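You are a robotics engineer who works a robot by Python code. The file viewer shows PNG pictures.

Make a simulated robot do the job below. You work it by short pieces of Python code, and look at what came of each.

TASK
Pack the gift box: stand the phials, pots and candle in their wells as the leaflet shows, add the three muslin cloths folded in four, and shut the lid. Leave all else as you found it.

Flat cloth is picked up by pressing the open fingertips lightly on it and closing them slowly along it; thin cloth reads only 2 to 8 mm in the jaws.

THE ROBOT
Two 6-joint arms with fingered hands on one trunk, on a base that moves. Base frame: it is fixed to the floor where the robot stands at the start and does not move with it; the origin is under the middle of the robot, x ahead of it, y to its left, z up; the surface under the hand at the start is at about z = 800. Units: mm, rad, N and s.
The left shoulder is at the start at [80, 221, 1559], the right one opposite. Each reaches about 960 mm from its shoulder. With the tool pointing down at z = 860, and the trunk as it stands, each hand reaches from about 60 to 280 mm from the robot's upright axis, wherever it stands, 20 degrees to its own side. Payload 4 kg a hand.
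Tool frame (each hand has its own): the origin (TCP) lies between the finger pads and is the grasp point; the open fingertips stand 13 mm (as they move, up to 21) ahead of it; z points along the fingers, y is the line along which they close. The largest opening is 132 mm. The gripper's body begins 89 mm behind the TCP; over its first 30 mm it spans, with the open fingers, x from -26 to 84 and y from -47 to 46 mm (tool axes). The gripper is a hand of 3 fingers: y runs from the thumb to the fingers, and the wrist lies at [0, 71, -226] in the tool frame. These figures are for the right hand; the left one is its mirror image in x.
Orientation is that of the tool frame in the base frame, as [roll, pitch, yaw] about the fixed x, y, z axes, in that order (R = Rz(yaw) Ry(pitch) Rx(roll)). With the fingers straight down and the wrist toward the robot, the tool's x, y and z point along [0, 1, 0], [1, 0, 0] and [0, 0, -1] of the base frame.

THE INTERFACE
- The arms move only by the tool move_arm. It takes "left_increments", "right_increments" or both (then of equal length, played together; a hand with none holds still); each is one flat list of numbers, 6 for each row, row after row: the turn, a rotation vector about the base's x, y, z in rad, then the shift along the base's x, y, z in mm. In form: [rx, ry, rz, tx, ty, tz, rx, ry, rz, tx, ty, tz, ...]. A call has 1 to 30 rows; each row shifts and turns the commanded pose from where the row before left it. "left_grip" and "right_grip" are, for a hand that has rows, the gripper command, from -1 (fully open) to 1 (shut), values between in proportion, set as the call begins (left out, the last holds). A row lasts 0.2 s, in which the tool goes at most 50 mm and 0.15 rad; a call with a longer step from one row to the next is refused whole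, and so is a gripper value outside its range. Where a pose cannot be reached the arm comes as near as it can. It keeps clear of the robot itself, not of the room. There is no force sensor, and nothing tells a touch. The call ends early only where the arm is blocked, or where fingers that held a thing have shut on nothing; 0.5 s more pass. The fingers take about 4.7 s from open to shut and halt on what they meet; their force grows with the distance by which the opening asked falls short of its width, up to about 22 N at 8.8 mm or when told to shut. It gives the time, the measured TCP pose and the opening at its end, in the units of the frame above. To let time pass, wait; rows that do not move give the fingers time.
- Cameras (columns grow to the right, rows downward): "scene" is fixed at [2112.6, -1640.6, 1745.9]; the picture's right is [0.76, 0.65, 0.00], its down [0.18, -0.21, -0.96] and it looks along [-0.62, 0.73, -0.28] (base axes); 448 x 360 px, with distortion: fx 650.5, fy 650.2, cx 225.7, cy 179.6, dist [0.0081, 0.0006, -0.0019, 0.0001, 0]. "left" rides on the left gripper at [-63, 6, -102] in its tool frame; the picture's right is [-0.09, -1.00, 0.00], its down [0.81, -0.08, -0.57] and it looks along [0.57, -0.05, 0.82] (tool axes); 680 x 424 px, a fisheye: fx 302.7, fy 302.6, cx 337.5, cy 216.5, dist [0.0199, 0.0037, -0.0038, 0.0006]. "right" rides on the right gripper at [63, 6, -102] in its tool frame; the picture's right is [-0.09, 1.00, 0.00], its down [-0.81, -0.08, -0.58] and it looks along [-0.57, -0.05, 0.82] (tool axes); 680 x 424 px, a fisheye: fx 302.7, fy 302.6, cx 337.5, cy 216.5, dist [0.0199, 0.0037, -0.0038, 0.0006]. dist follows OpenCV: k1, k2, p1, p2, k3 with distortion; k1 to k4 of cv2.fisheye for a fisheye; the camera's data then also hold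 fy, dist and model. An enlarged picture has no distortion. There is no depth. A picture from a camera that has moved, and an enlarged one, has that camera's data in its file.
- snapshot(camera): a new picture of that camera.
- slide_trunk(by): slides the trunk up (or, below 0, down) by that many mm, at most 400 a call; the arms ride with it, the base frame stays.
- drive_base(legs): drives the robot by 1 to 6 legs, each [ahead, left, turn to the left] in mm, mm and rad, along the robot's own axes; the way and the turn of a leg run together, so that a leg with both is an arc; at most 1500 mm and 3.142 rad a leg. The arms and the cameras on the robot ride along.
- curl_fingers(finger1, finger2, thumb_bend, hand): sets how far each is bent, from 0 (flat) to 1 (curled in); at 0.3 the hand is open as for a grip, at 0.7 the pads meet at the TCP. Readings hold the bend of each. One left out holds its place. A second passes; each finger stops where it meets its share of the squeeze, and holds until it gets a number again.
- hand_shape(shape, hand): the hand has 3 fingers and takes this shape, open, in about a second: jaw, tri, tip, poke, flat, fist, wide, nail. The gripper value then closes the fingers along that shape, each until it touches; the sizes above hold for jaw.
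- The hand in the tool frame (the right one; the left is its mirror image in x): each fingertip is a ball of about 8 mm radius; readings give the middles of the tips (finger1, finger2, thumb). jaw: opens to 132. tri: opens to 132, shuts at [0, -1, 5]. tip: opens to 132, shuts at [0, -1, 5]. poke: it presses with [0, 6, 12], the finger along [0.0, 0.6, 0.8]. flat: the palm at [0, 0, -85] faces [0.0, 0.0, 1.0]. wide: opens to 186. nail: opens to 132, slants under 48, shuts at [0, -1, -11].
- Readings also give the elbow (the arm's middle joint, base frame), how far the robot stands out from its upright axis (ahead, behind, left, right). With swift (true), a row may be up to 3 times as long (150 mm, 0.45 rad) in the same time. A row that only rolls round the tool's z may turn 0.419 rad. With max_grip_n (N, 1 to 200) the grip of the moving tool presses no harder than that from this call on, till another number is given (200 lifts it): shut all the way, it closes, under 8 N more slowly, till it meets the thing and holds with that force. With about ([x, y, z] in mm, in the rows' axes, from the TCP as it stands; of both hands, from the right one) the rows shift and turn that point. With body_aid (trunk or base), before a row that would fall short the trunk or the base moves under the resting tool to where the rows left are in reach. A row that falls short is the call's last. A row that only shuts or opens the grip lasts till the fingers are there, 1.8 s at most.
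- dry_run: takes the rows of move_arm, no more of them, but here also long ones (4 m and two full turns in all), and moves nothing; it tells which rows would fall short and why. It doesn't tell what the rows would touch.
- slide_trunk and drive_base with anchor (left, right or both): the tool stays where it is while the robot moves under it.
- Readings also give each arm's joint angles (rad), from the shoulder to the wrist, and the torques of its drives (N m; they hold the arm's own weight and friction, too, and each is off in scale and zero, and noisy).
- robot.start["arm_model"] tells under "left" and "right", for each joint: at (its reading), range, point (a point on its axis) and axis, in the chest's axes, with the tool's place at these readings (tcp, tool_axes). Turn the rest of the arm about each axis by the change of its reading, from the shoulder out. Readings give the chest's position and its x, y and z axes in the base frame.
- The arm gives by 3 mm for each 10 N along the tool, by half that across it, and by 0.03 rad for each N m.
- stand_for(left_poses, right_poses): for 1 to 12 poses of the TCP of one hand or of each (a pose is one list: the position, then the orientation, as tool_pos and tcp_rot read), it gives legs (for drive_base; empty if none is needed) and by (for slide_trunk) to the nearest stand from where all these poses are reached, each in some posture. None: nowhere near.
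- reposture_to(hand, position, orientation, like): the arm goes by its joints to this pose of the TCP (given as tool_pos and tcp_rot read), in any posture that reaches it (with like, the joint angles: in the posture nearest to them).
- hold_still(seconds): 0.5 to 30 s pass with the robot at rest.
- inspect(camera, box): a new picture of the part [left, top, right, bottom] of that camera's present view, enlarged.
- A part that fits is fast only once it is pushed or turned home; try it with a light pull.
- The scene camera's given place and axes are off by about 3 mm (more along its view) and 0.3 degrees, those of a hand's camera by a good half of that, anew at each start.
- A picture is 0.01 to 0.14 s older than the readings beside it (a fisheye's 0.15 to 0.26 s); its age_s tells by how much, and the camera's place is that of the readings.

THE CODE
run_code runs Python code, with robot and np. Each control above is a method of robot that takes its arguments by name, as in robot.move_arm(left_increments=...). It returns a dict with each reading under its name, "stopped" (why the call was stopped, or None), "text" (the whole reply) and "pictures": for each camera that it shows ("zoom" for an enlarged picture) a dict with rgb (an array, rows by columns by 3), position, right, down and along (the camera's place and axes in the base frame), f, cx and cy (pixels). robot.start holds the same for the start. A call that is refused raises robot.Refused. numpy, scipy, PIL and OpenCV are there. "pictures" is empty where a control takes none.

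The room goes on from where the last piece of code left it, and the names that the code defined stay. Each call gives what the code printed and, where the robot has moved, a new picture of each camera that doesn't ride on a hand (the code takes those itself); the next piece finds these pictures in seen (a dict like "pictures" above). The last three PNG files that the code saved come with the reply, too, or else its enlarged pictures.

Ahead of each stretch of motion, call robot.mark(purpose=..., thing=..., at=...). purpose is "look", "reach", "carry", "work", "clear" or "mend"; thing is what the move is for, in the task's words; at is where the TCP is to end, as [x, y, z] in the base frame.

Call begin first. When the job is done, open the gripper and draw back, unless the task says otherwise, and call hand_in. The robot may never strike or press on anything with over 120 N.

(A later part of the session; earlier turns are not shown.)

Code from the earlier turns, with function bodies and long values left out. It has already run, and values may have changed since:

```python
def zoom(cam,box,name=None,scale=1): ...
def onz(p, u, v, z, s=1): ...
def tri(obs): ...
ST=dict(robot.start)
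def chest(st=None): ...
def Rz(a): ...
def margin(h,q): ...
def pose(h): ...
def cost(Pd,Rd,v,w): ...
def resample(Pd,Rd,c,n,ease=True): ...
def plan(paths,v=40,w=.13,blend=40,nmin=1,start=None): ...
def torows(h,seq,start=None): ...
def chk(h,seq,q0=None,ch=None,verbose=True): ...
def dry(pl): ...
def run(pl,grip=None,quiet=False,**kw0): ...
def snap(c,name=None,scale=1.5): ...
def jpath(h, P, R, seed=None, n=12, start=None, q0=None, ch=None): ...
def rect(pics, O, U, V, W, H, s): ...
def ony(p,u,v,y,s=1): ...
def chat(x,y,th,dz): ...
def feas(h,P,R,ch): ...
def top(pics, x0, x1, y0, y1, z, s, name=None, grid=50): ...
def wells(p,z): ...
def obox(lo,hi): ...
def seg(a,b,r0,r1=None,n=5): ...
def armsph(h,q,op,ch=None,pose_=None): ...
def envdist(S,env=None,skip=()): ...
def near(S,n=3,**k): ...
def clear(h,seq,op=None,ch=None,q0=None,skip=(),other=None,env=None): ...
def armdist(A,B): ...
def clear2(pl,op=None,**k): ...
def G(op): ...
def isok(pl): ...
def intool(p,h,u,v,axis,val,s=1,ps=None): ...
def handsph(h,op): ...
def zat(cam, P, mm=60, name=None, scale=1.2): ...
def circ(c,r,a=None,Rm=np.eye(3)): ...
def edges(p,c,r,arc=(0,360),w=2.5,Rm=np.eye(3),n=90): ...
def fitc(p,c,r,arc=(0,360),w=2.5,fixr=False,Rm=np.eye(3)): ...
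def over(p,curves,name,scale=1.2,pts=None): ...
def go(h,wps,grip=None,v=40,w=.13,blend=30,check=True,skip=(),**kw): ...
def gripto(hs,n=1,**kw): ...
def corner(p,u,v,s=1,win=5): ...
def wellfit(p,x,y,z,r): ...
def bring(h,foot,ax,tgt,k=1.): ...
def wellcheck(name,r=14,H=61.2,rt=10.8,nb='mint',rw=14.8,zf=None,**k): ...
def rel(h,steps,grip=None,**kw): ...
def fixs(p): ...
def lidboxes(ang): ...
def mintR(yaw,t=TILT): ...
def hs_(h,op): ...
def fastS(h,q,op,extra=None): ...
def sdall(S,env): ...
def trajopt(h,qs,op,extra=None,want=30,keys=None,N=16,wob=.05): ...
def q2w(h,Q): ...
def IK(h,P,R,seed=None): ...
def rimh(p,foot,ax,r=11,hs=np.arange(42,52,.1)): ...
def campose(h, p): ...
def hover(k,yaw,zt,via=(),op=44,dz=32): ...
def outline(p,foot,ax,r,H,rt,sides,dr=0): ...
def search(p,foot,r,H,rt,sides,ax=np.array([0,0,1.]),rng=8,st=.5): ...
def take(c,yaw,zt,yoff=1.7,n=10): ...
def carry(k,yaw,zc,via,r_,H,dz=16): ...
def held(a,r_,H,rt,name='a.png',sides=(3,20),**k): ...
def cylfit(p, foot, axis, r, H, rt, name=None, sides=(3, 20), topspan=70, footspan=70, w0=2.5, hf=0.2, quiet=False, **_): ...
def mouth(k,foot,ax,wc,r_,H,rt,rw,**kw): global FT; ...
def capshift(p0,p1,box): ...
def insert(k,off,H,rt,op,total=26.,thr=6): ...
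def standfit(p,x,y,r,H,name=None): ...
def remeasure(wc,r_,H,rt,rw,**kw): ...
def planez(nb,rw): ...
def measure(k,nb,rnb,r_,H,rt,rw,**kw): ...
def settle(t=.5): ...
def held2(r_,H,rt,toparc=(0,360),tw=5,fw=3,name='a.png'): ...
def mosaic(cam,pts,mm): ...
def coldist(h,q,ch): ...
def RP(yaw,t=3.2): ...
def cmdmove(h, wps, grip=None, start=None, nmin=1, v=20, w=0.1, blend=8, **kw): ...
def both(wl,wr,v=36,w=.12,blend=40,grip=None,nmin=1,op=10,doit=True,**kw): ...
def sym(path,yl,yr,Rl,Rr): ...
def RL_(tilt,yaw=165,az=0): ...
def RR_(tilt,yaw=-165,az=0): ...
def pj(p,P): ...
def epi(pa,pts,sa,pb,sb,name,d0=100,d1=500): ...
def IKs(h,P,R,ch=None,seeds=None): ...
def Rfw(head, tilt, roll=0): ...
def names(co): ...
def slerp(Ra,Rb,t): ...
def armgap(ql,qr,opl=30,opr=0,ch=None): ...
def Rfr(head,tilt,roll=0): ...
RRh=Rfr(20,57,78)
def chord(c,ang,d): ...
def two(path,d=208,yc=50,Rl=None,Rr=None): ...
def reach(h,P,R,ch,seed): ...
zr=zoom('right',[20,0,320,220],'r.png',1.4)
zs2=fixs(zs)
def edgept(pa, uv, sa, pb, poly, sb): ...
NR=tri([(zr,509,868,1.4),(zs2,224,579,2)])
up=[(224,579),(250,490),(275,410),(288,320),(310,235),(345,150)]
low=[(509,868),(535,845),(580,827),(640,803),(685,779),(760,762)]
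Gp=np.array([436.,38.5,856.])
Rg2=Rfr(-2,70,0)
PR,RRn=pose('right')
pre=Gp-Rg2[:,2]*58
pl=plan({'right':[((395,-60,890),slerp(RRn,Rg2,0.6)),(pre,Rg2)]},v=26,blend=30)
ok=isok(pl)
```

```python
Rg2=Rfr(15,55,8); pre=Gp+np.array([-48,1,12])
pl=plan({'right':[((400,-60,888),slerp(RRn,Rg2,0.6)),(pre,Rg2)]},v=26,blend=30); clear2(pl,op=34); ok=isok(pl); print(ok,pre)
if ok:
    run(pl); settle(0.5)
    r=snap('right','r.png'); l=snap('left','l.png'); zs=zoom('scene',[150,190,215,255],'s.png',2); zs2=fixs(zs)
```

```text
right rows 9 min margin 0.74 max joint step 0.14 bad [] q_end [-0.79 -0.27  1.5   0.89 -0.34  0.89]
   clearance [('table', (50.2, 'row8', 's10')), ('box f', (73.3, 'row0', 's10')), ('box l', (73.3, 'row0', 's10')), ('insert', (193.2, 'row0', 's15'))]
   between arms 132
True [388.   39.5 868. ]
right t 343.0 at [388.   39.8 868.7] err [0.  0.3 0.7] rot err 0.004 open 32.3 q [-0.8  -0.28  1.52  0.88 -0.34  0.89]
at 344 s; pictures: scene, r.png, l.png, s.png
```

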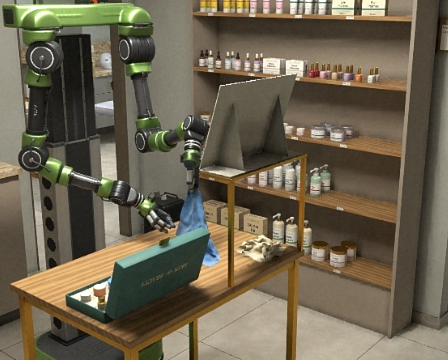

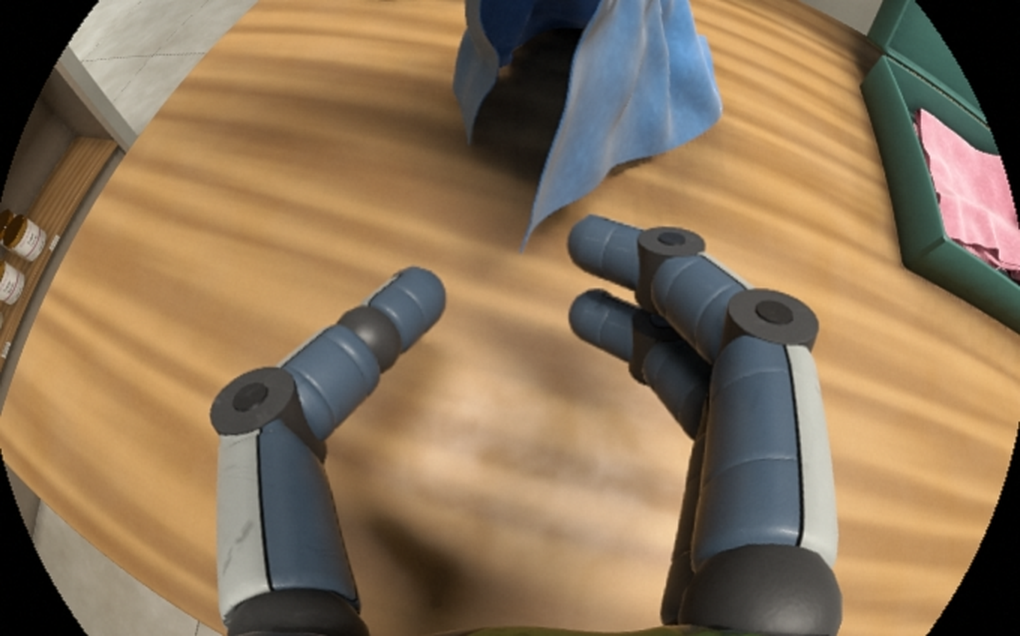

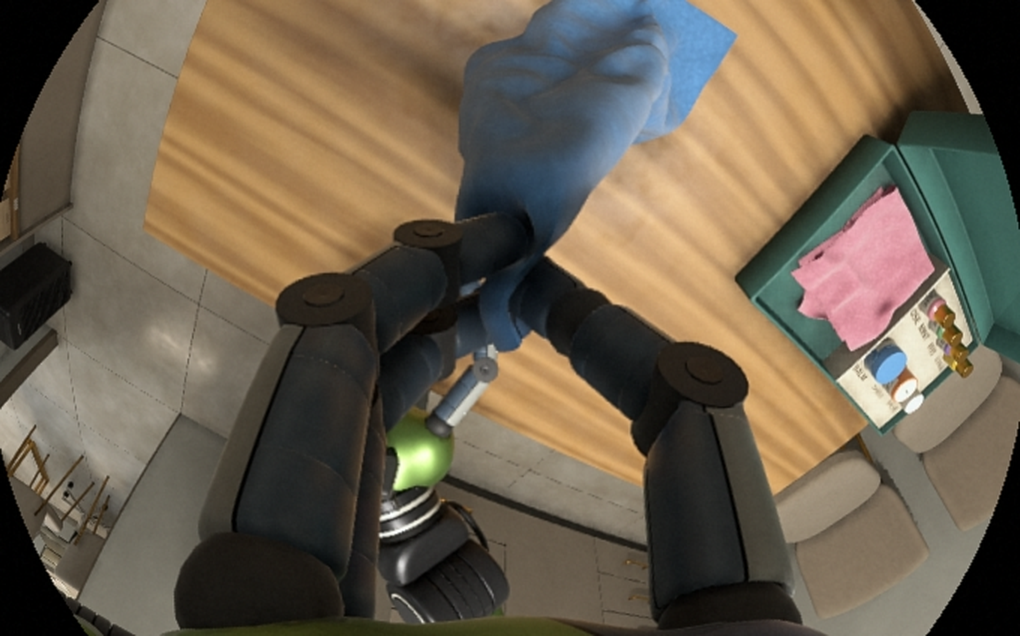

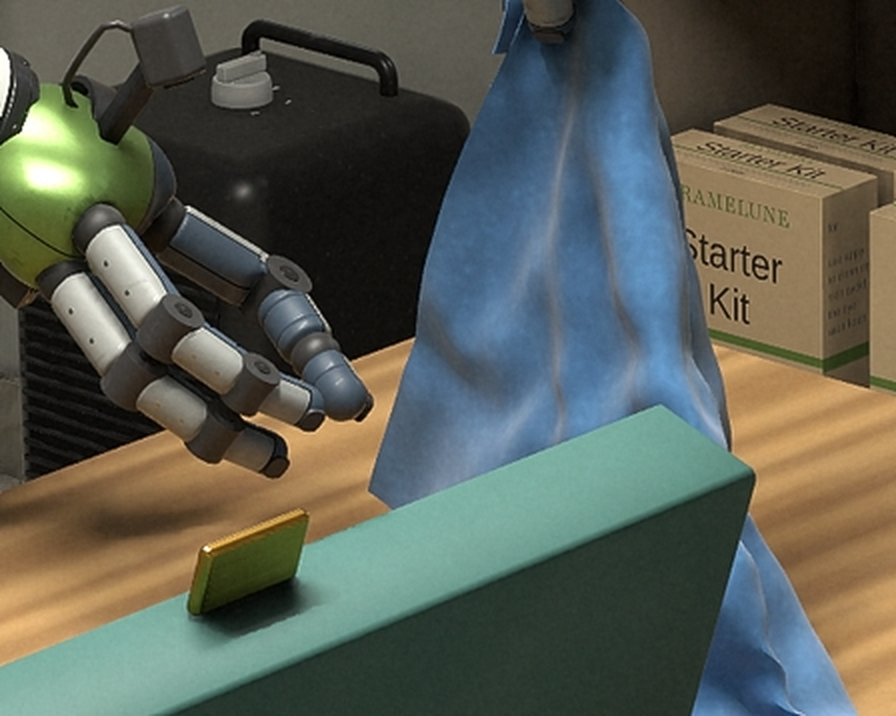

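```python
go('right',[((435,38,859),Rg2)],v=14)
gripto({'right':1.0},3,max_grip_n=200); settle(0.5)
zr=zoom('right',[230,60,450,260],'r.png',1.2); zs=zoom('scene',[150,190,215,255],'s.png',2); zs2=fixs(zs)
```

```text
right rows 5 min margin 0.89 max joint step 0.05 bad [] q_end [-0.67 -0.18  1.39  1.04 -0.43  0.68]
   clearance [('table', (41.2, 'row4', 's10')), ('box f', (189.9, 'row4', 's15')), ('box l', (189.9, 'row4', 's15')), ('box b', (319.7, 'row4', 's0'))]
right t 345.0 at [435.3  38.3 858.8] err [ 0.3  0.3 -0.2] rot err 0.008 open 32.3 q [-0.68 -0.18  1.4   1.02 -0.41  0.69]
right t 347.5 opening 0.0 tips [[12.3, 4.4, 6.6], [-11.8, 6.4, 6.4], [0.2, -3.6, 4.8]] at [435.4, 38.2, 859.0] None
at 351 s; pictures: scene, r.png, s.png
```

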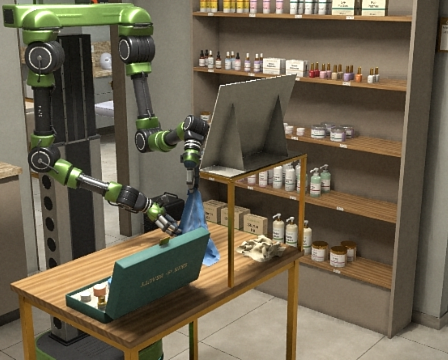

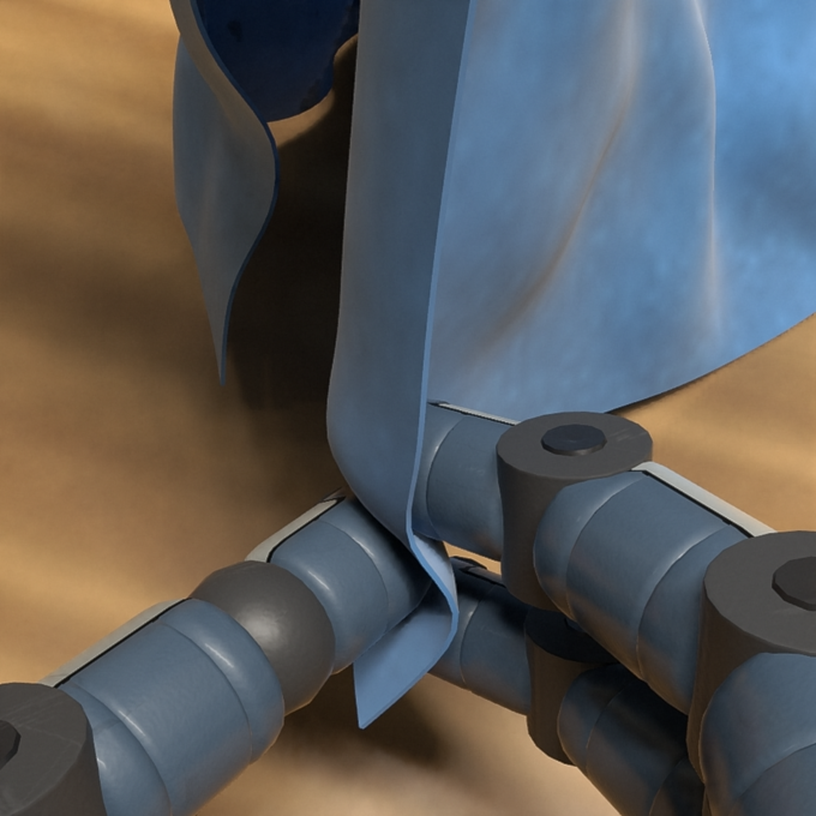

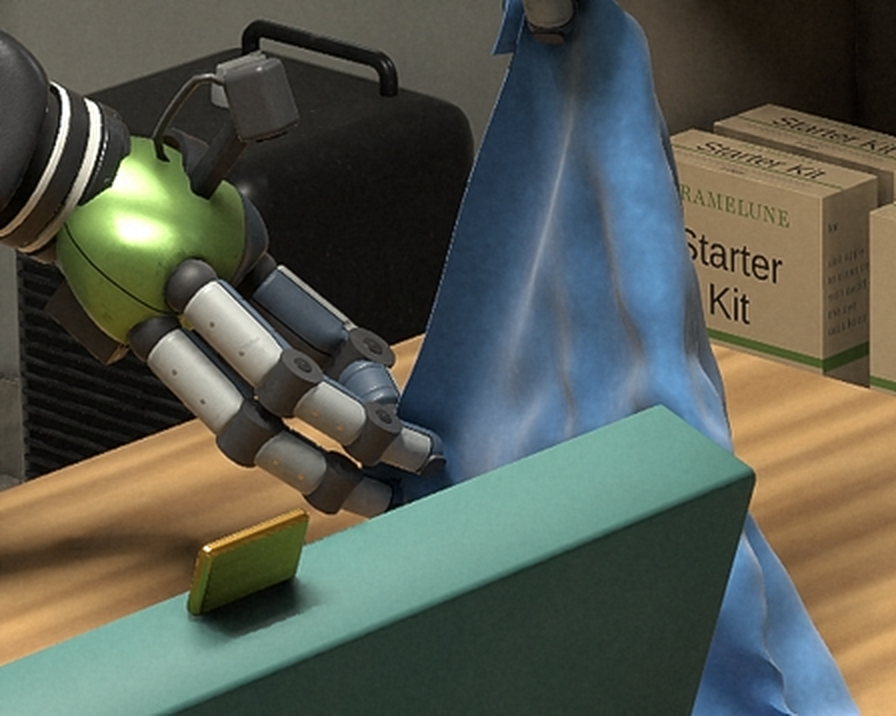

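```python
PL,RLn=pose('left'); PR,RRn=pose('right')
RLb=RL_(15,150); 
wl=[((535,105,1065),slerp(RLn,RLb,0.5)),((565,105,1072),RLb),((530,90,1005),RLb),((480,80,960),RL_(25,150))]
wr=[((490,-15,940),slerp(RRn,RRh,0.5)),((565,-78,1065),RRh),((545,-75,1072),RRh),((505,-68,1062),RRh)]
pl=plan({'left':wl,'right':wr},v=28,blend=30); clear2(pl,op=5); ok=isok(pl); print(ok)
print([round(float(np.linalg.norm(np.array(a[0])-np.array(b[0])))) for a,b in zip(wl,wr)])
print(type(pl),[ (k,len(v)) for k,v in pl.items()])
print([round(float(np.linalg.norm(np.array(a[0])-np.array(b[0])))) for a,b in zip(pl['left'],pl['right'])])
```

```text
left rows 17 min margin 0.26 max joint step 0.10 bad [] q_end [ 0.04 -0.06  1.74  0.8  -1.08  2.56]
   clearance [('leaflet', (84.2, 'row9', 's46')), ('shelf', (84.9, 'row9', 's46')), ('table', (140.9, 'row16', 's10')), ('post2', (222.6, 'row10', 's46'))]
right rows 17 min margin 0.33 max joint step 0.14 bad [] q_end [-0.36 -0.11  2.06  0.13 -1.65  0.18]
   clearance [('table', (48.0, 'row0', 's10')), ('shelf', (147.0, 'row11', 's15')), ('leaflet', (150.8, 'row11', 's15')), ('box f', (175.4, 'row3', 's15'))]
   between arms 91
True
[179, 183, 179, 181]
<class 'dict'> [('left', 17), ('right', 17)]
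[188, 181, 176, 174, 172, 170, 168, 167, 168, 171, 175, 178, 176, 177, 179, 180, 181]
at 355 s; pictures: scene
```

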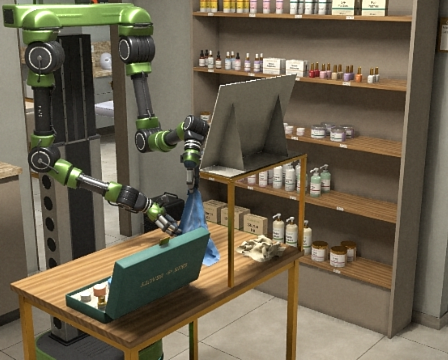

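```python
robot.mark(purpose='work',thing='blue muslin cloth',at=[505,-68,1062])
run(pl); settle(0.6)
l=snap('left','l.png'); r=snap('right','r.png'); zs=zoom('scene',[130,150,250,280],'s.png',2); zs2=fixs(zs)
```

```text
left t 359.9 at [480.1  79.7 960.8] err [ 0.1 -0.3  0.8] rot err 0.002 open 0.0 q [ 0.04 -0.07  1.76  0.81 -1.09  2.56]
right t 359.9 at [ 505.6  -67.8 1060.6] err [ 0.6  0.2 -1.4] rot err 0.009 open 0.0 q [-0.36 -0.12  2.07  0.13 -1.65  0.19]
at 364 s; pictures: scene, l.png, r.png, s.png
```

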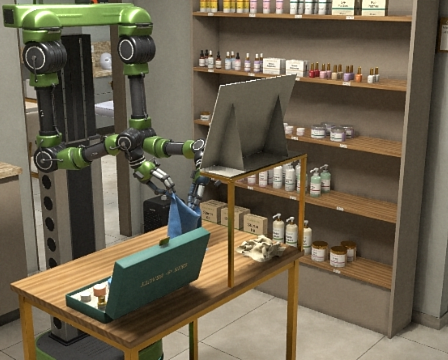

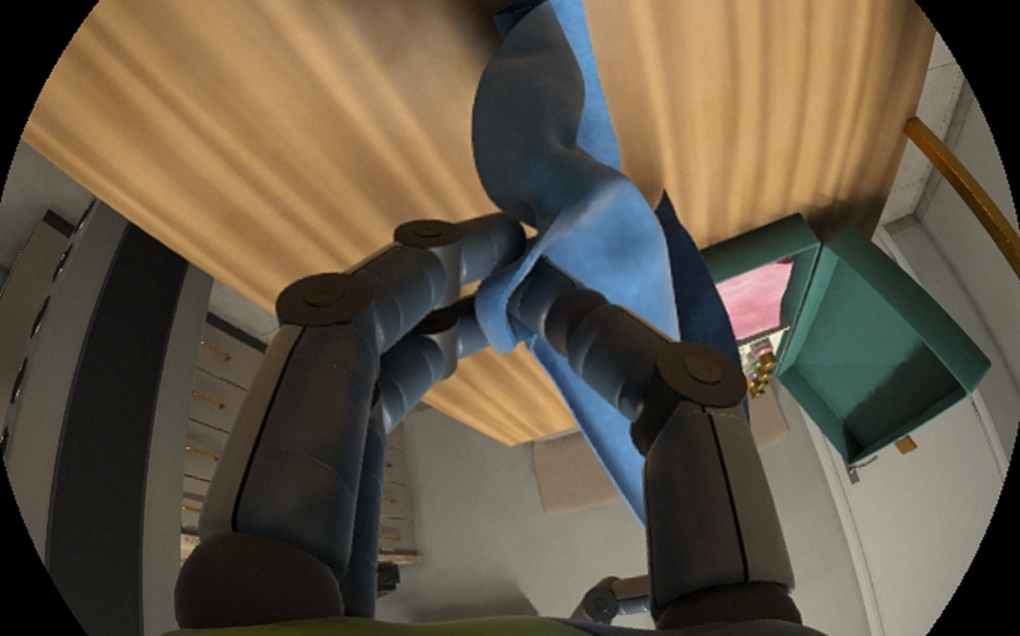

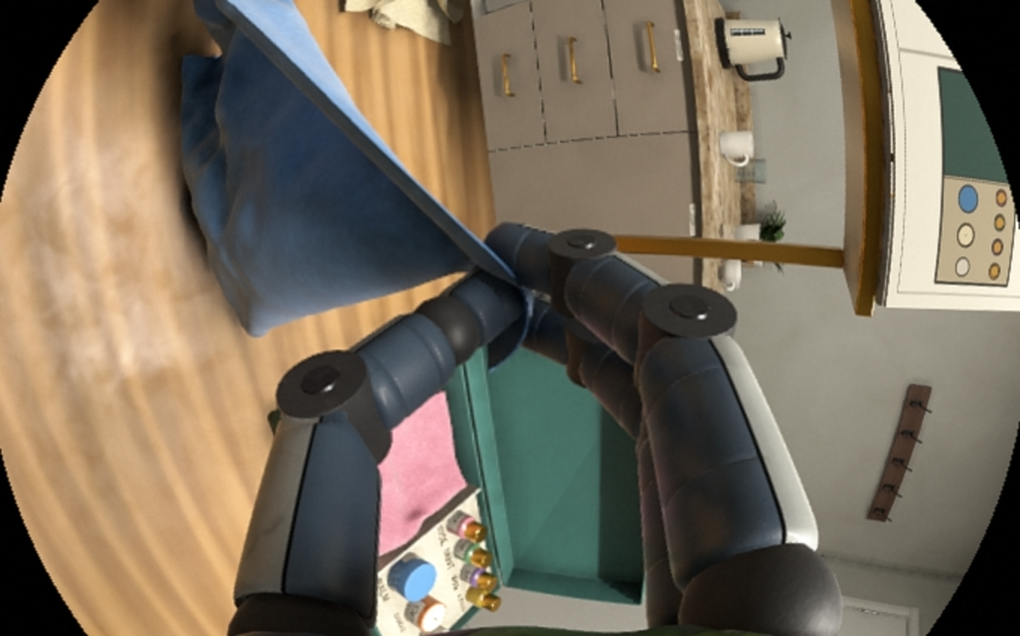

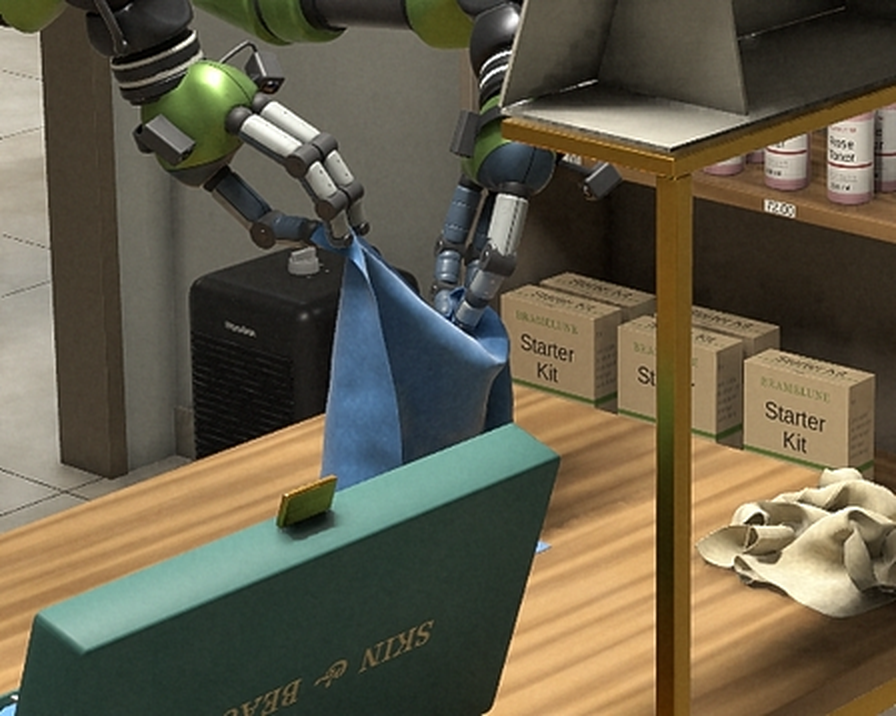

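```python
PL,RLn=pose('left'); PR,RRn=pose('right')
pl=plan({'left':[((440,30,935),RL_(35,140))],'right':[((490,-62,1085),RRh)]},v=20); clear2(pl,op=5); ok=isok(pl)
print([round(float(np.linalg.norm(np.array(a[0])-np.array(b[0])))) for a,b in zip(pl['left'],pl['right'])])
if ok:
    run(pl)
    robot.mark(purpose='reach',thing='second corner of the blue cloth',at=[440,-40,850])
    gripto({'left':G(36)},1)
    Rv=Rfw(-25,58,-5)
    pl=plan({'left':[((425,55,955),RL_(35,135)),((375,50,925),slerp(RL_(35,135),Rv,0.6)),((365,20,890),Rv)]},v=22,blend=20); clear2(pl,op=36); ok=isok(pl)
    if ok: run(pl)
settle(0.8)
l=snap('left','l.png'); r=snap('right','r.png'); zs=zoom('scene',[130,160,230,270],'s.png',2); zs2=fixs(zs)
```

```text
left rows 5 min margin 0.48 max joint step 0.08 bad [] q_end [ 0.01 -0.14  1.66  1.13 -1.04  2.25]
   clearance [('table', (113.8, 'row4', 's10')), ('shelf', (203.1, 'row0', 's31')), ('leaflet', (208.5, 'row0', 's31')), ('box f', (232.0, 'row4', 's20'))]
right rows 5 min margin 0.29 max joint step 0.02 bad [] q_end [-0.39 -0.12  2.15  0.12 -1.71  0.22]
   clearance [('shelf', (201.5, 'row0', 's15')), ('leaflet', (204.3, 'row0', 's15')), ('box f', (238.4, 'row0', 's22')), ('box l', (238.4, 'row0', 's22'))]
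   between arms 107
[178, 177, 178, 181, 183]
left t 370.3 at [441.2  30.  937.2] err [1.2 0.  2.2] rot err 0.009 open 0.0 q [ 0.01 -0.15  1.67  1.13 -1.04  2.27]
right t 370.3 at [ 489.9  -61.8 1083.6] err [-0.1  0.2 -1.4] rot err 0.004 open 0.0 q [-0.39 -0.13  2.16  0.12 -1.71  0.22]
left t 371.8 opening 37.0 tips [[-12.8, 26.1, 4.5], [12.3, 26.4, 4.9], [0.2, -26.9, 3.9]] at [440.0, 30.7, 935.0] None
left rows 17 min margin 0.67 max joint step 0.15 bad [] q_end [-0.18 -0.48  1.67  1.25 -0.96  0.18]
   clearance [('table', (71.1, 'row16', 's0')), ('box f', (234.8, 'row0', 's20')), ('box l', (234.8, 'row0', 's20')), ('shelf', (245.3, 'row0', 's46'))]
   between arms 104
left t 377.0 at [364.5  20.2 889.8] err [-0.5  0.2 -0.2] rot err 0.005 open 36.7 q [-0.18 -0.48  1.68  1.25 -0.95  0.17]
at 379 s; pictures: scene, l.png, r.png, s.png
```

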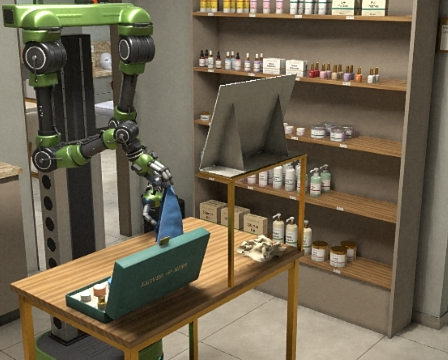

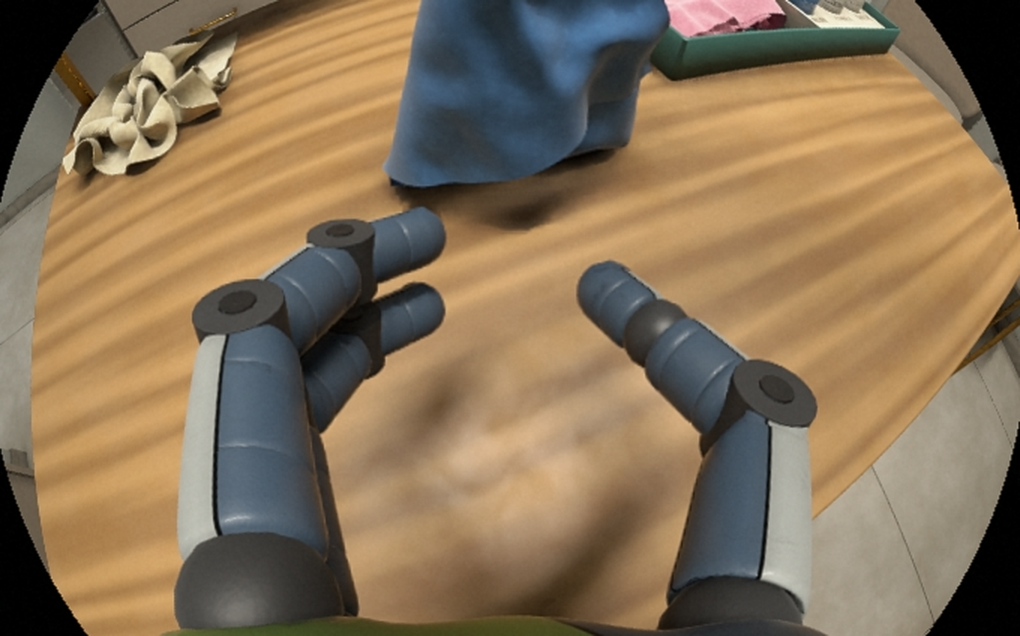

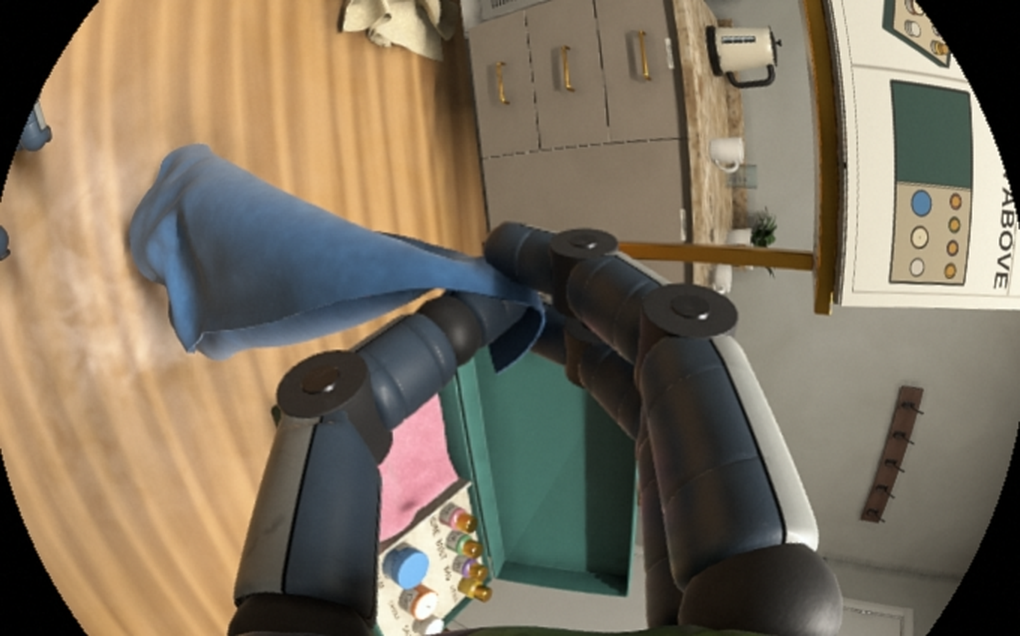

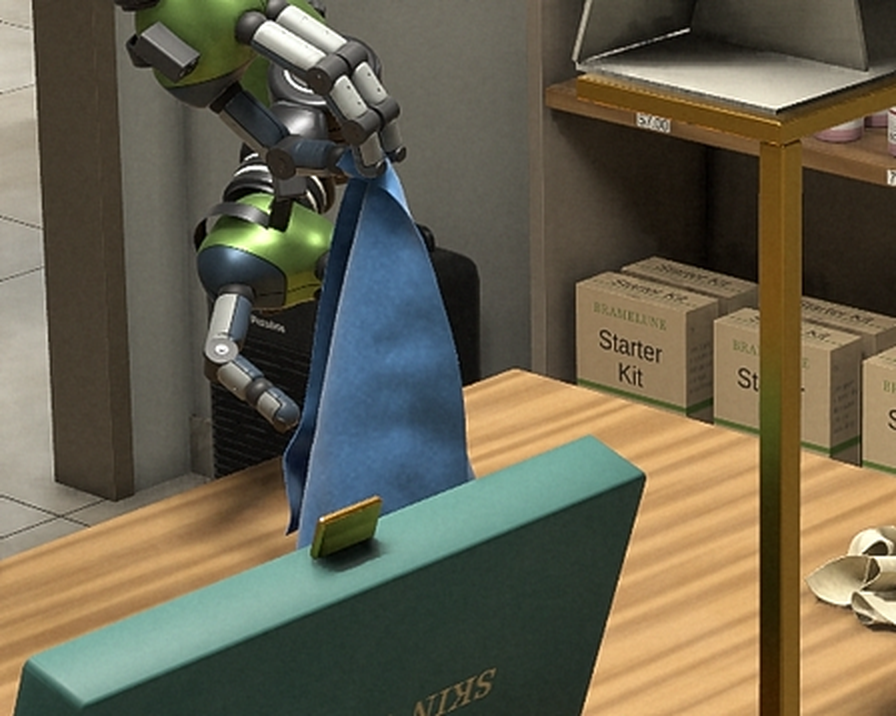

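```python
zl=zoom('left',[250,0,470,150],'l.png',1.4); zr=zoom('right',[70,80,250,260],'r.png',1.4)
```

```text
at 379 s; pictures: l.png, r.png
```

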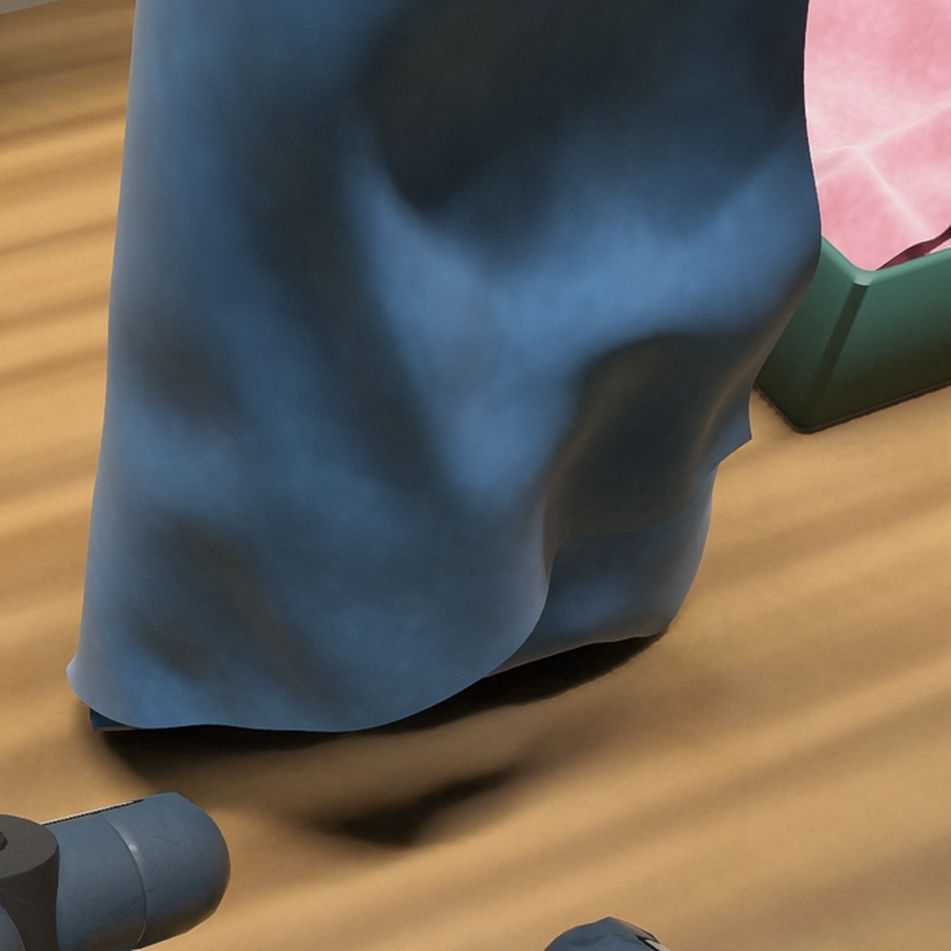

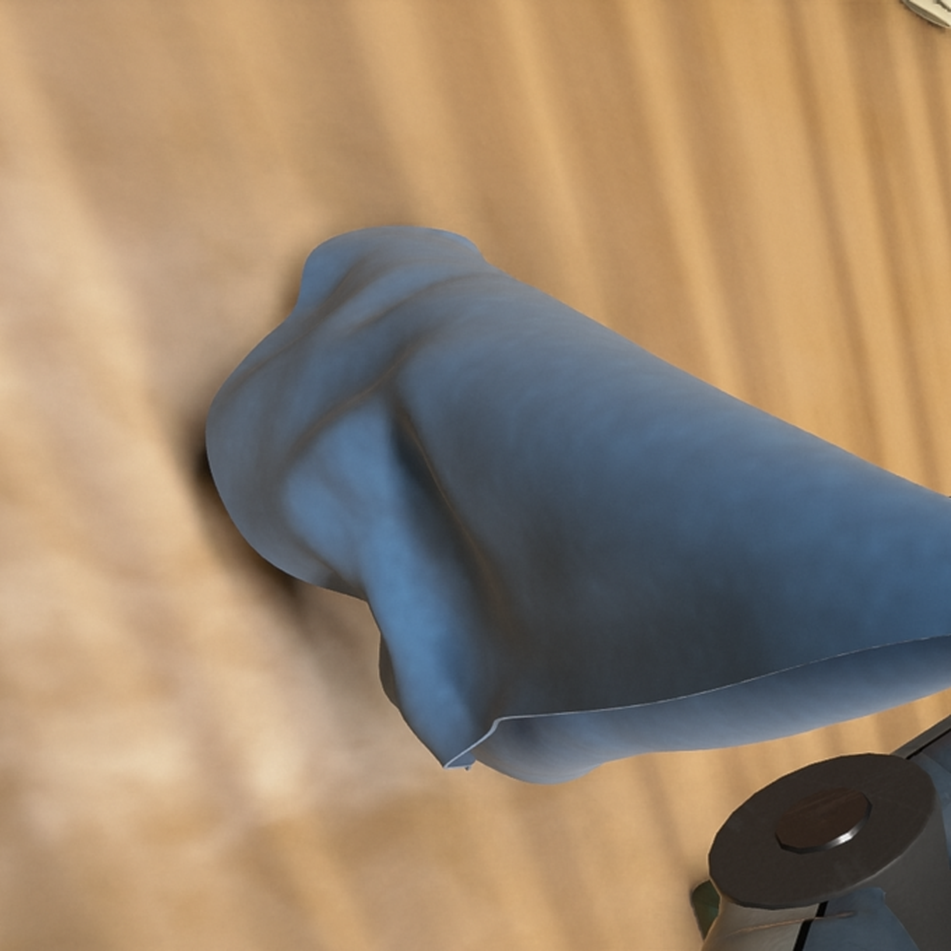

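```python
qR=list(ST['right_joint angles']); qL=list(ST['left_joint angles'])
for phi in (-60,-80,-100):
    for P in [(500,-20,1085),(500,60,1085),(540,60,1085)]:
        o=IKs('right',P,Rz(phi)@RRh,seeds=[qR,[-0.4,0,0,2,-0.8,-1.5,1.0]])
        print(phi,P,[(round(margin('right',q),2),np.round(q,2).tolist(),round(armgap(np.array(qL),q))) for q in o])
print('NL?',tri([(zl,750,438,1.4),(zr,468,770,1.4)]),tri([(zr,445,768,1.4),(zs2,283,460,2)]),tri([(zr,468,770,1.4),(zs2,290,533,2)]))
```

```text
-60 (500, -20, 1085) [(0.21, [-0.79, 0.21, 0.0, 1.76, -0.3, -1.79, 1.53], 112)]
-60 (500, 60, 1085) [(0.25, [-0.9, 0.37, 0.0, 1.54, -0.31, -1.76, 1.65], 124)]
-60 (540, 60, 1085) [(0.3, [-0.84, 0.44, 0.0, 1.43, -0.3, -1.71, 1.61], 131)]
-80 (500, -20, 1085) [(0.16, [-0.79, 0.35, 0.0, 1.56, -0.34, -1.84, 1.87], 131)]
-80 (500, 60, 1085) [(0.22, [-0.89, 0.51, 0.0, 1.31, -0.34, -1.79, 2.0], 133)]
-80 (540, 60, 1085) [(0.29, [-0.83, 0.59, 0.0, 1.17, -0.33, -1.72, 1.96], 142)]
-100 (500, -20, 1085) [(0.13, [-0.75, 0.48, 0.0, 1.35, -0.34, -1.87, 2.19], 137)]
-100 (500, 60, 1085) [(0.22, [-0.85, 0.67, 0.0, 1.04, -0.33, -1.79, 2.33], 152)]
-100 (540, 60, 1085) [(0.32, [-0.8, 0.78, 0.0, 0.85, -0.33, -1.69, 2.31], 175)]
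NL? (array([ 456.11, -102.55,  863.95]), [1.3, 1.3]) (array([445.43, -90.7 , 902.76]), [0.4, 0.4]) (array([ 457.69, -100.66,  864.52]), [1.2, 1.2])
at 379 s; pictures: none, as the robot has not moved
```

```python
PR,RRn=pose('right')
Rq=Rz(-90)@RRh
pl=plan({'right':[((540,-10,1160),Rz(-45)@RRh),((575,45,1175),Rq),((520,45,1120),Rq),((490,45,1085),Rq)]},v=28,blend=25); clear2(pl,op=5); ok=isok(pl); print(ok)
robot.mark(purpose='work',thing='blue muslin cloth',at=[490,45,1085])
if ok:
    run(pl); settle(0.8)
    l=snap('left','l.png'); r=snap('right','r.png'); zs=zoom('scene',[150,170,240,270],'s.png',2); zs2=fixs(zs)
```

```text
right rows 18 min margin 0.08 max joint step 0.17 bad [] q_end [-0.87  0.53  1.27 -0.34 -1.83  2.15]
   clearance [('leaflet', (104.4, 'row12', 's44')), ('shelf', (106.2, 'row12', 's46')), ('post2', (250.5, 'row12', 's46')), ('table', (259.9, 'row17', 's25'))]
   between arms 136
True
right t 383.9 at [ 490.6   45.7 1085.2] err [0.6 0.7 0.2] rot err 0.007 open 0.0 q [-0.87  0.52  1.3  -0.35 -1.83  2.15]
at 388 s; pictures: scene, l.png, r.png, s.png
```

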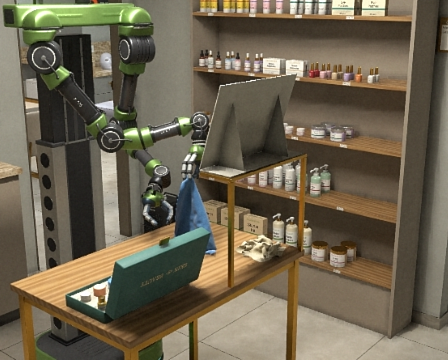

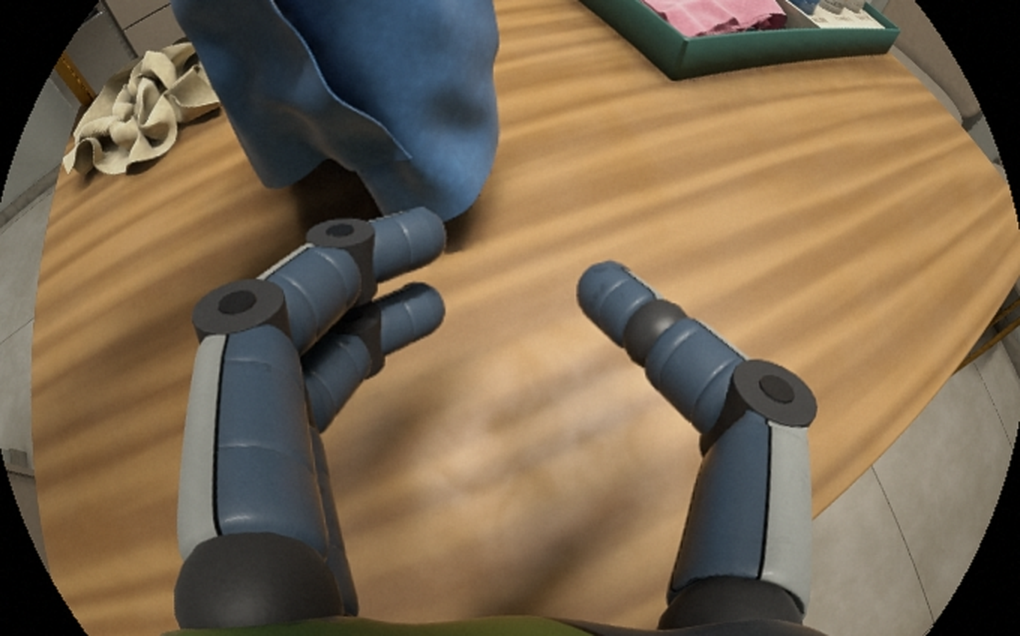

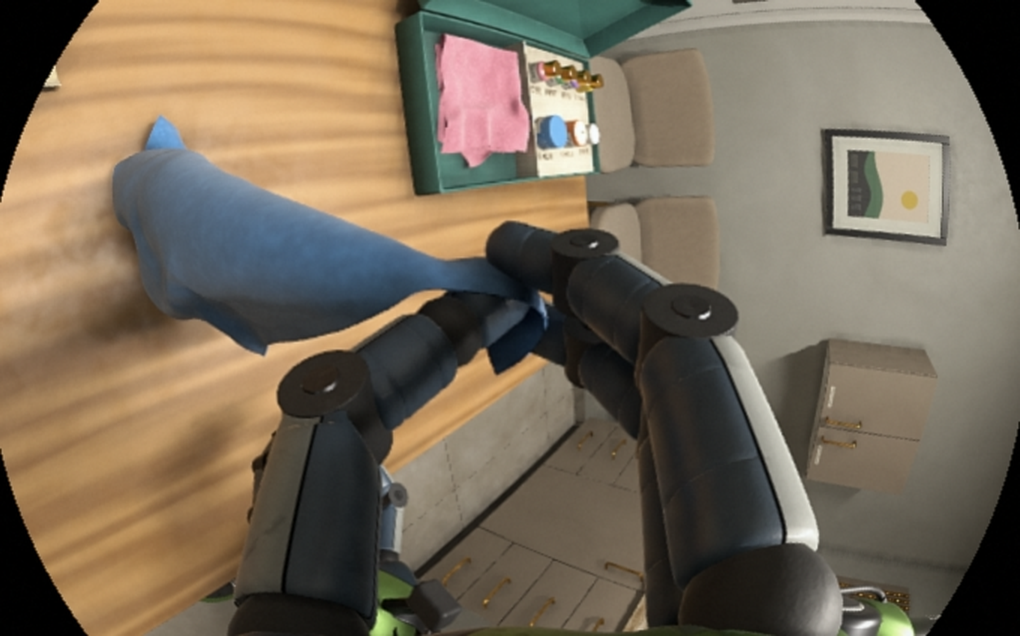

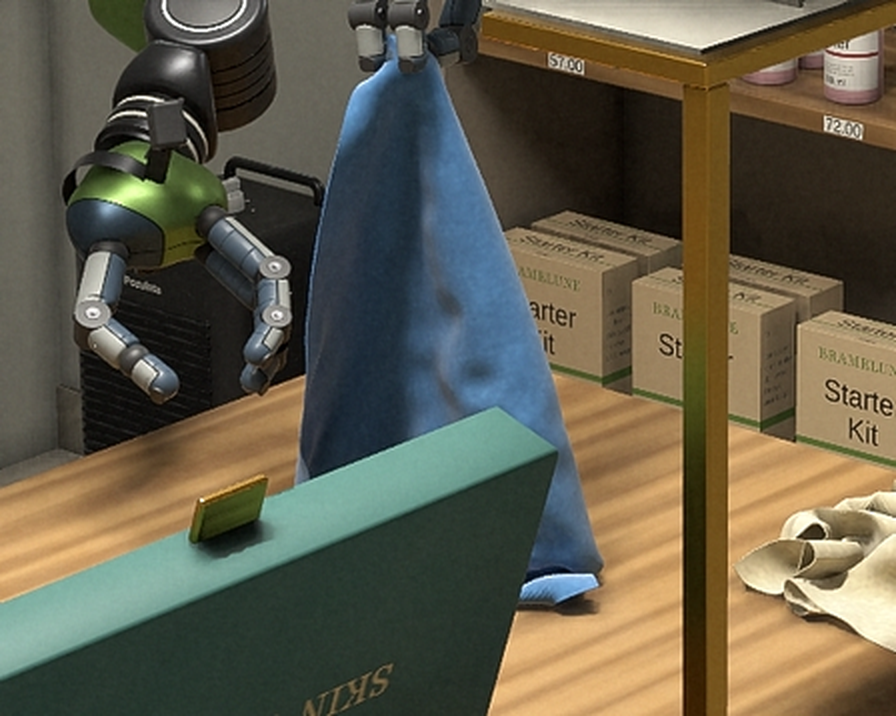

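```python
zl=zoom('left',[120,0,350,190],'l.png',1.4); zr=zoom('right',[70,130,250,280],'r.png',1.4)
```

```text
at 388 s; pictures: l.png, r.png
```

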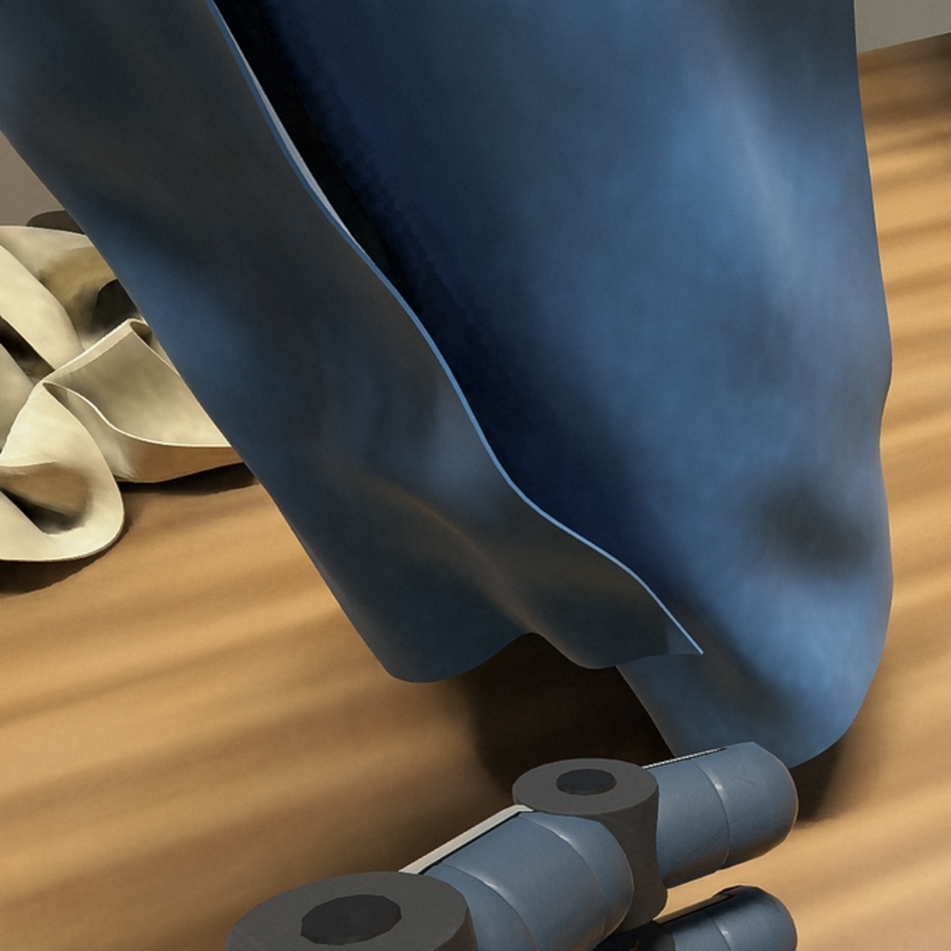

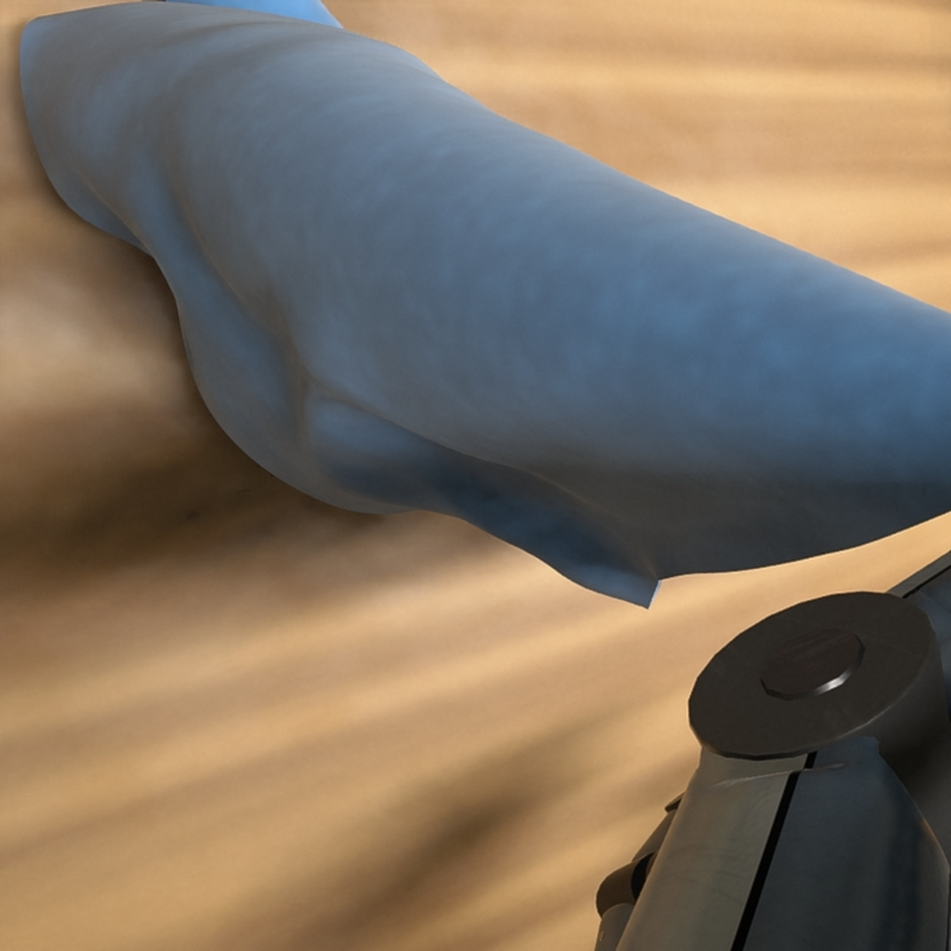

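```python
NL=tri([(zl,702,653,1.4),(zr,649,608,1.4)]); print('tip',NL)
lowR=[(649,608),(610,597),(570,580),(520,548),(460,518),(400,512),(340,508),(260,465),(205,400),(178,310)]
for uv in [(650,657),(595,668),(560,652),(530,632),(470,668),(420,682)]: print('low',uv,edgept(zl,uv,1.4,zr,lowR,1.4))
upR=[(649,608),(658,580),(760,568),(860,545),(950,512)]
for uv in [(640,580),(530,500),(460,390),(360,255)]: print('up',uv,edgept(zl,uv,1.4,zr,upR,1.4))
for z in (810,825,840): print('inner wall',z,[np.round(onz(zl,u,v,z,1.4)) for u,v in [(620,668),(675,757),(810,760),(865,700)]])
print('scene silhouette',[np.round(ony(zs2,u,v,y,2)) for (u,v) in [(297,482)] for y in (0,20,40)])
```

```text
tip (array([436.82,  34.22, 874.23]), [5.0, 5.0])
low (650, 657) (array([437.72,  39.75, 878.21]), [1.0, 1.0], array([649., 608.]))
low (595, 668) (array([444.28,  48.97, 873.97]), [0.0, 0.0], array([600.34, 592.9 ]))
low (560, 652) (array([449.01,  53.74, 875.7 ]), [0.0, 0.0], array([576.9 , 582.93]))
low (530, 632) (array([452.9 ,  57.2 , 878.62]), [0.0, 0.0], array([561.38, 574.48]))
low (470, 668) (array([471.21,  73.73, 858.68]), [0.0, 0.0], array([426.9 , 514.69]))
low (420, 682) (array([475.81,  85.23, 855.15]), [0.0, 0.0], array([354.48, 508.97]))
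up (640, 580) (array([445.55,  35.37, 888.19]), [0.1, 0.1], array([679.1 , 577.52]))
up (530, 500) (array([449.89,  47.07, 904.66]), [0.0, 0.0], array([655.83, 586.76]))
up (460, 390) (array([454.9 ,  49.55, 919.56]), [0.1, 0.1], array([668.55, 578.76]))
up (360, 255) (array([458.96,  53.8 , 935.09]), [0.0, 0.0], array([675.59, 577.93]))
inner wall 810 [array([507.,  45., 810.]), array([471.,  41., 810.]), array([455.,   8., 810.]), array([467., -14., 810.])]
inner wall 825 [array([492.,  45., 825.]), array([459.,  41., 825.]), array([444.,  11., 825.]), array([455.,  -9., 825.])]
inner wall 840 [array([477.,  45., 840.]), array([446.,  41., 840.]), array([433.,  14., 840.]), array([443.,  -5., 840.])]
scene silhouette [array([453.,   0., 852.]), array([433.,  20., 841.]), array([413.,  40., 830.])]
at 388 s; pictures: none, as the robot has not moved
```

```python
Gp=np.array([444.,44,888.]); qL=list(ST['left_joint angles']); qR=np.array(ST['right_joint angles'])
for head in (15,25,35,45):
    for tilt,roll in ((40,0),(50,0),(50,-15),(60,-15)):
        R=Rfw(head,tilt,roll); row=[]
        for P in (Gp+[-32,-34,8],Gp):
            o=IKs('left',P,R,seeds=[[-0.6,-0.3,0,1.6,-0.3,-0.6,2.0]])
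            row.append((round(margin('left',o[0]),2),np.round(o[0][[0,4,5,6]],2).tolist(),round(coldist('left',o[0],chest())),round(armgap(o[0],qR))) if o else None)
        print(head,tilt,roll,round(np.degrees(np.arccos(R[:,1]@[-0.79,0.61,0]))),row)
```

```text
15 40 0 37 [(0.74, [-0.67, -0.03, -0.47, 2.26], 80, 55), (0.85, [-0.49, 0.3, -0.48, 1.86], 63, 54)]
15 50 0 37 [(0.3, [-0.77, -0.56, -0.33, 2.71], 92, 73), (0.82, [-0.57, -0.0, -0.25, 2.07], 71, 76)]
15 50 -15 48 [(0.81, [-0.73, -0.14, -0.48, 2.08], 87, 68), (0.84, [-0.54, 0.2, -0.46, 1.67], 68, 73)]
15 60 -15 47 [(0.44, [-0.82, -0.7, -0.36, 2.56], 96, 87), (0.82, [-0.62, -0.22, -0.25, 1.99], 75, 97)]
25 40 0 28 [(0.22, [-0.76, -0.45, -0.55, 2.78], 83, 41), (0.55, [-0.59, -0.19, -0.47, 2.46], 69, 55)]
25 50 0 28 [None, (0.09, [-0.68, -0.74, -0.37, 2.92], 76, 74)]
25 50 -15 39 [(0.43, [-0.82, -0.51, -0.57, 2.57], 87, 54), (0.73, [-0.64, -0.28, -0.48, 2.27], 73, 72)]
25 60 -15 37 [(0.08, [-0.92, -0.95, -0.56, 2.93], 93, 81), (0.27, [-0.73, -0.83, -0.4, 2.73], 79, 87)]
35 40 0 18 [None, (0.08, [-0.66, -0.55, -0.57, 2.92], 73, 50)]
35 50 0 18 [None, None]
35 50 -15 29 [(0.12, [-0.88, -0.72, -0.72, 2.88], 83, 51), (0.31, [-0.72, -0.6, -0.6, 2.69], 75, 59)]
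35 60 -15 28 [None, (0.0, [-0.81, -1.01, -0.6, 3.0], 78, 83)]
45 40 0 8 [None, None]
45 50 0 8 [None, None]
45 50 -15 21 [None, (0.04, [-0.77, -0.77, -0.75, 2.96], 76, 58)]
45 60 -15 20 [None, None]
at 388 s; pictures: none, as the robot has not moved
```

```python
Rg=Rfw(20,47,-8); PL,RLn=pose('left')
th=lambda T_: np.array(T_,float)-Rg@np.array([0,-23.5,4.3])
print(th((456,41,886)),th((425,5,895)))
pl=plan({'left':[((385,25,900),slerp(RLn,Rg,0.6)),(th((418,8,897)),Rg)]},v=20,w=0.1,blend=15); clear2(pl,op=30); ok=isok(pl); print(ok)
robot.mark(purpose='reach',thing='second corner of the blue cloth',at=[445,61,890])
if ok:
    run(pl,grip={'left':G(30)}); settle(0.6)
    zl=zoom('left',[220,20,470,230],'l.png',1.4); zr=zoom('right',[70,130,280,330],'r.png',1.4)
```

```text
[447.18  62.56 891.32] [416.18  26.56 900.32]
left rows 9 min margin 0.62 max joint step 0.43 bad [] q_end [-0.72 -0.36  1.75 -0.29 -0.47  2.38]
   clearance [('table', (72.1, 'row0', 's0')), ('box f', (209.9, 'row8', 's25')), ('box l', (209.9, 'row8', 's25')), ('shelf', (335.0, 'row8', 's44'))]
   between arms 58
True
left t 390.7 at [409.5  27.9 901.7] err [ 0.32 -1.66 -0.62] rot err 0.007 open 30.6 q [-0.73 -0.36  1.75 -0.32 -0.47  2.42]
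at 391 s; pictures: scene, l.png, r.png
```

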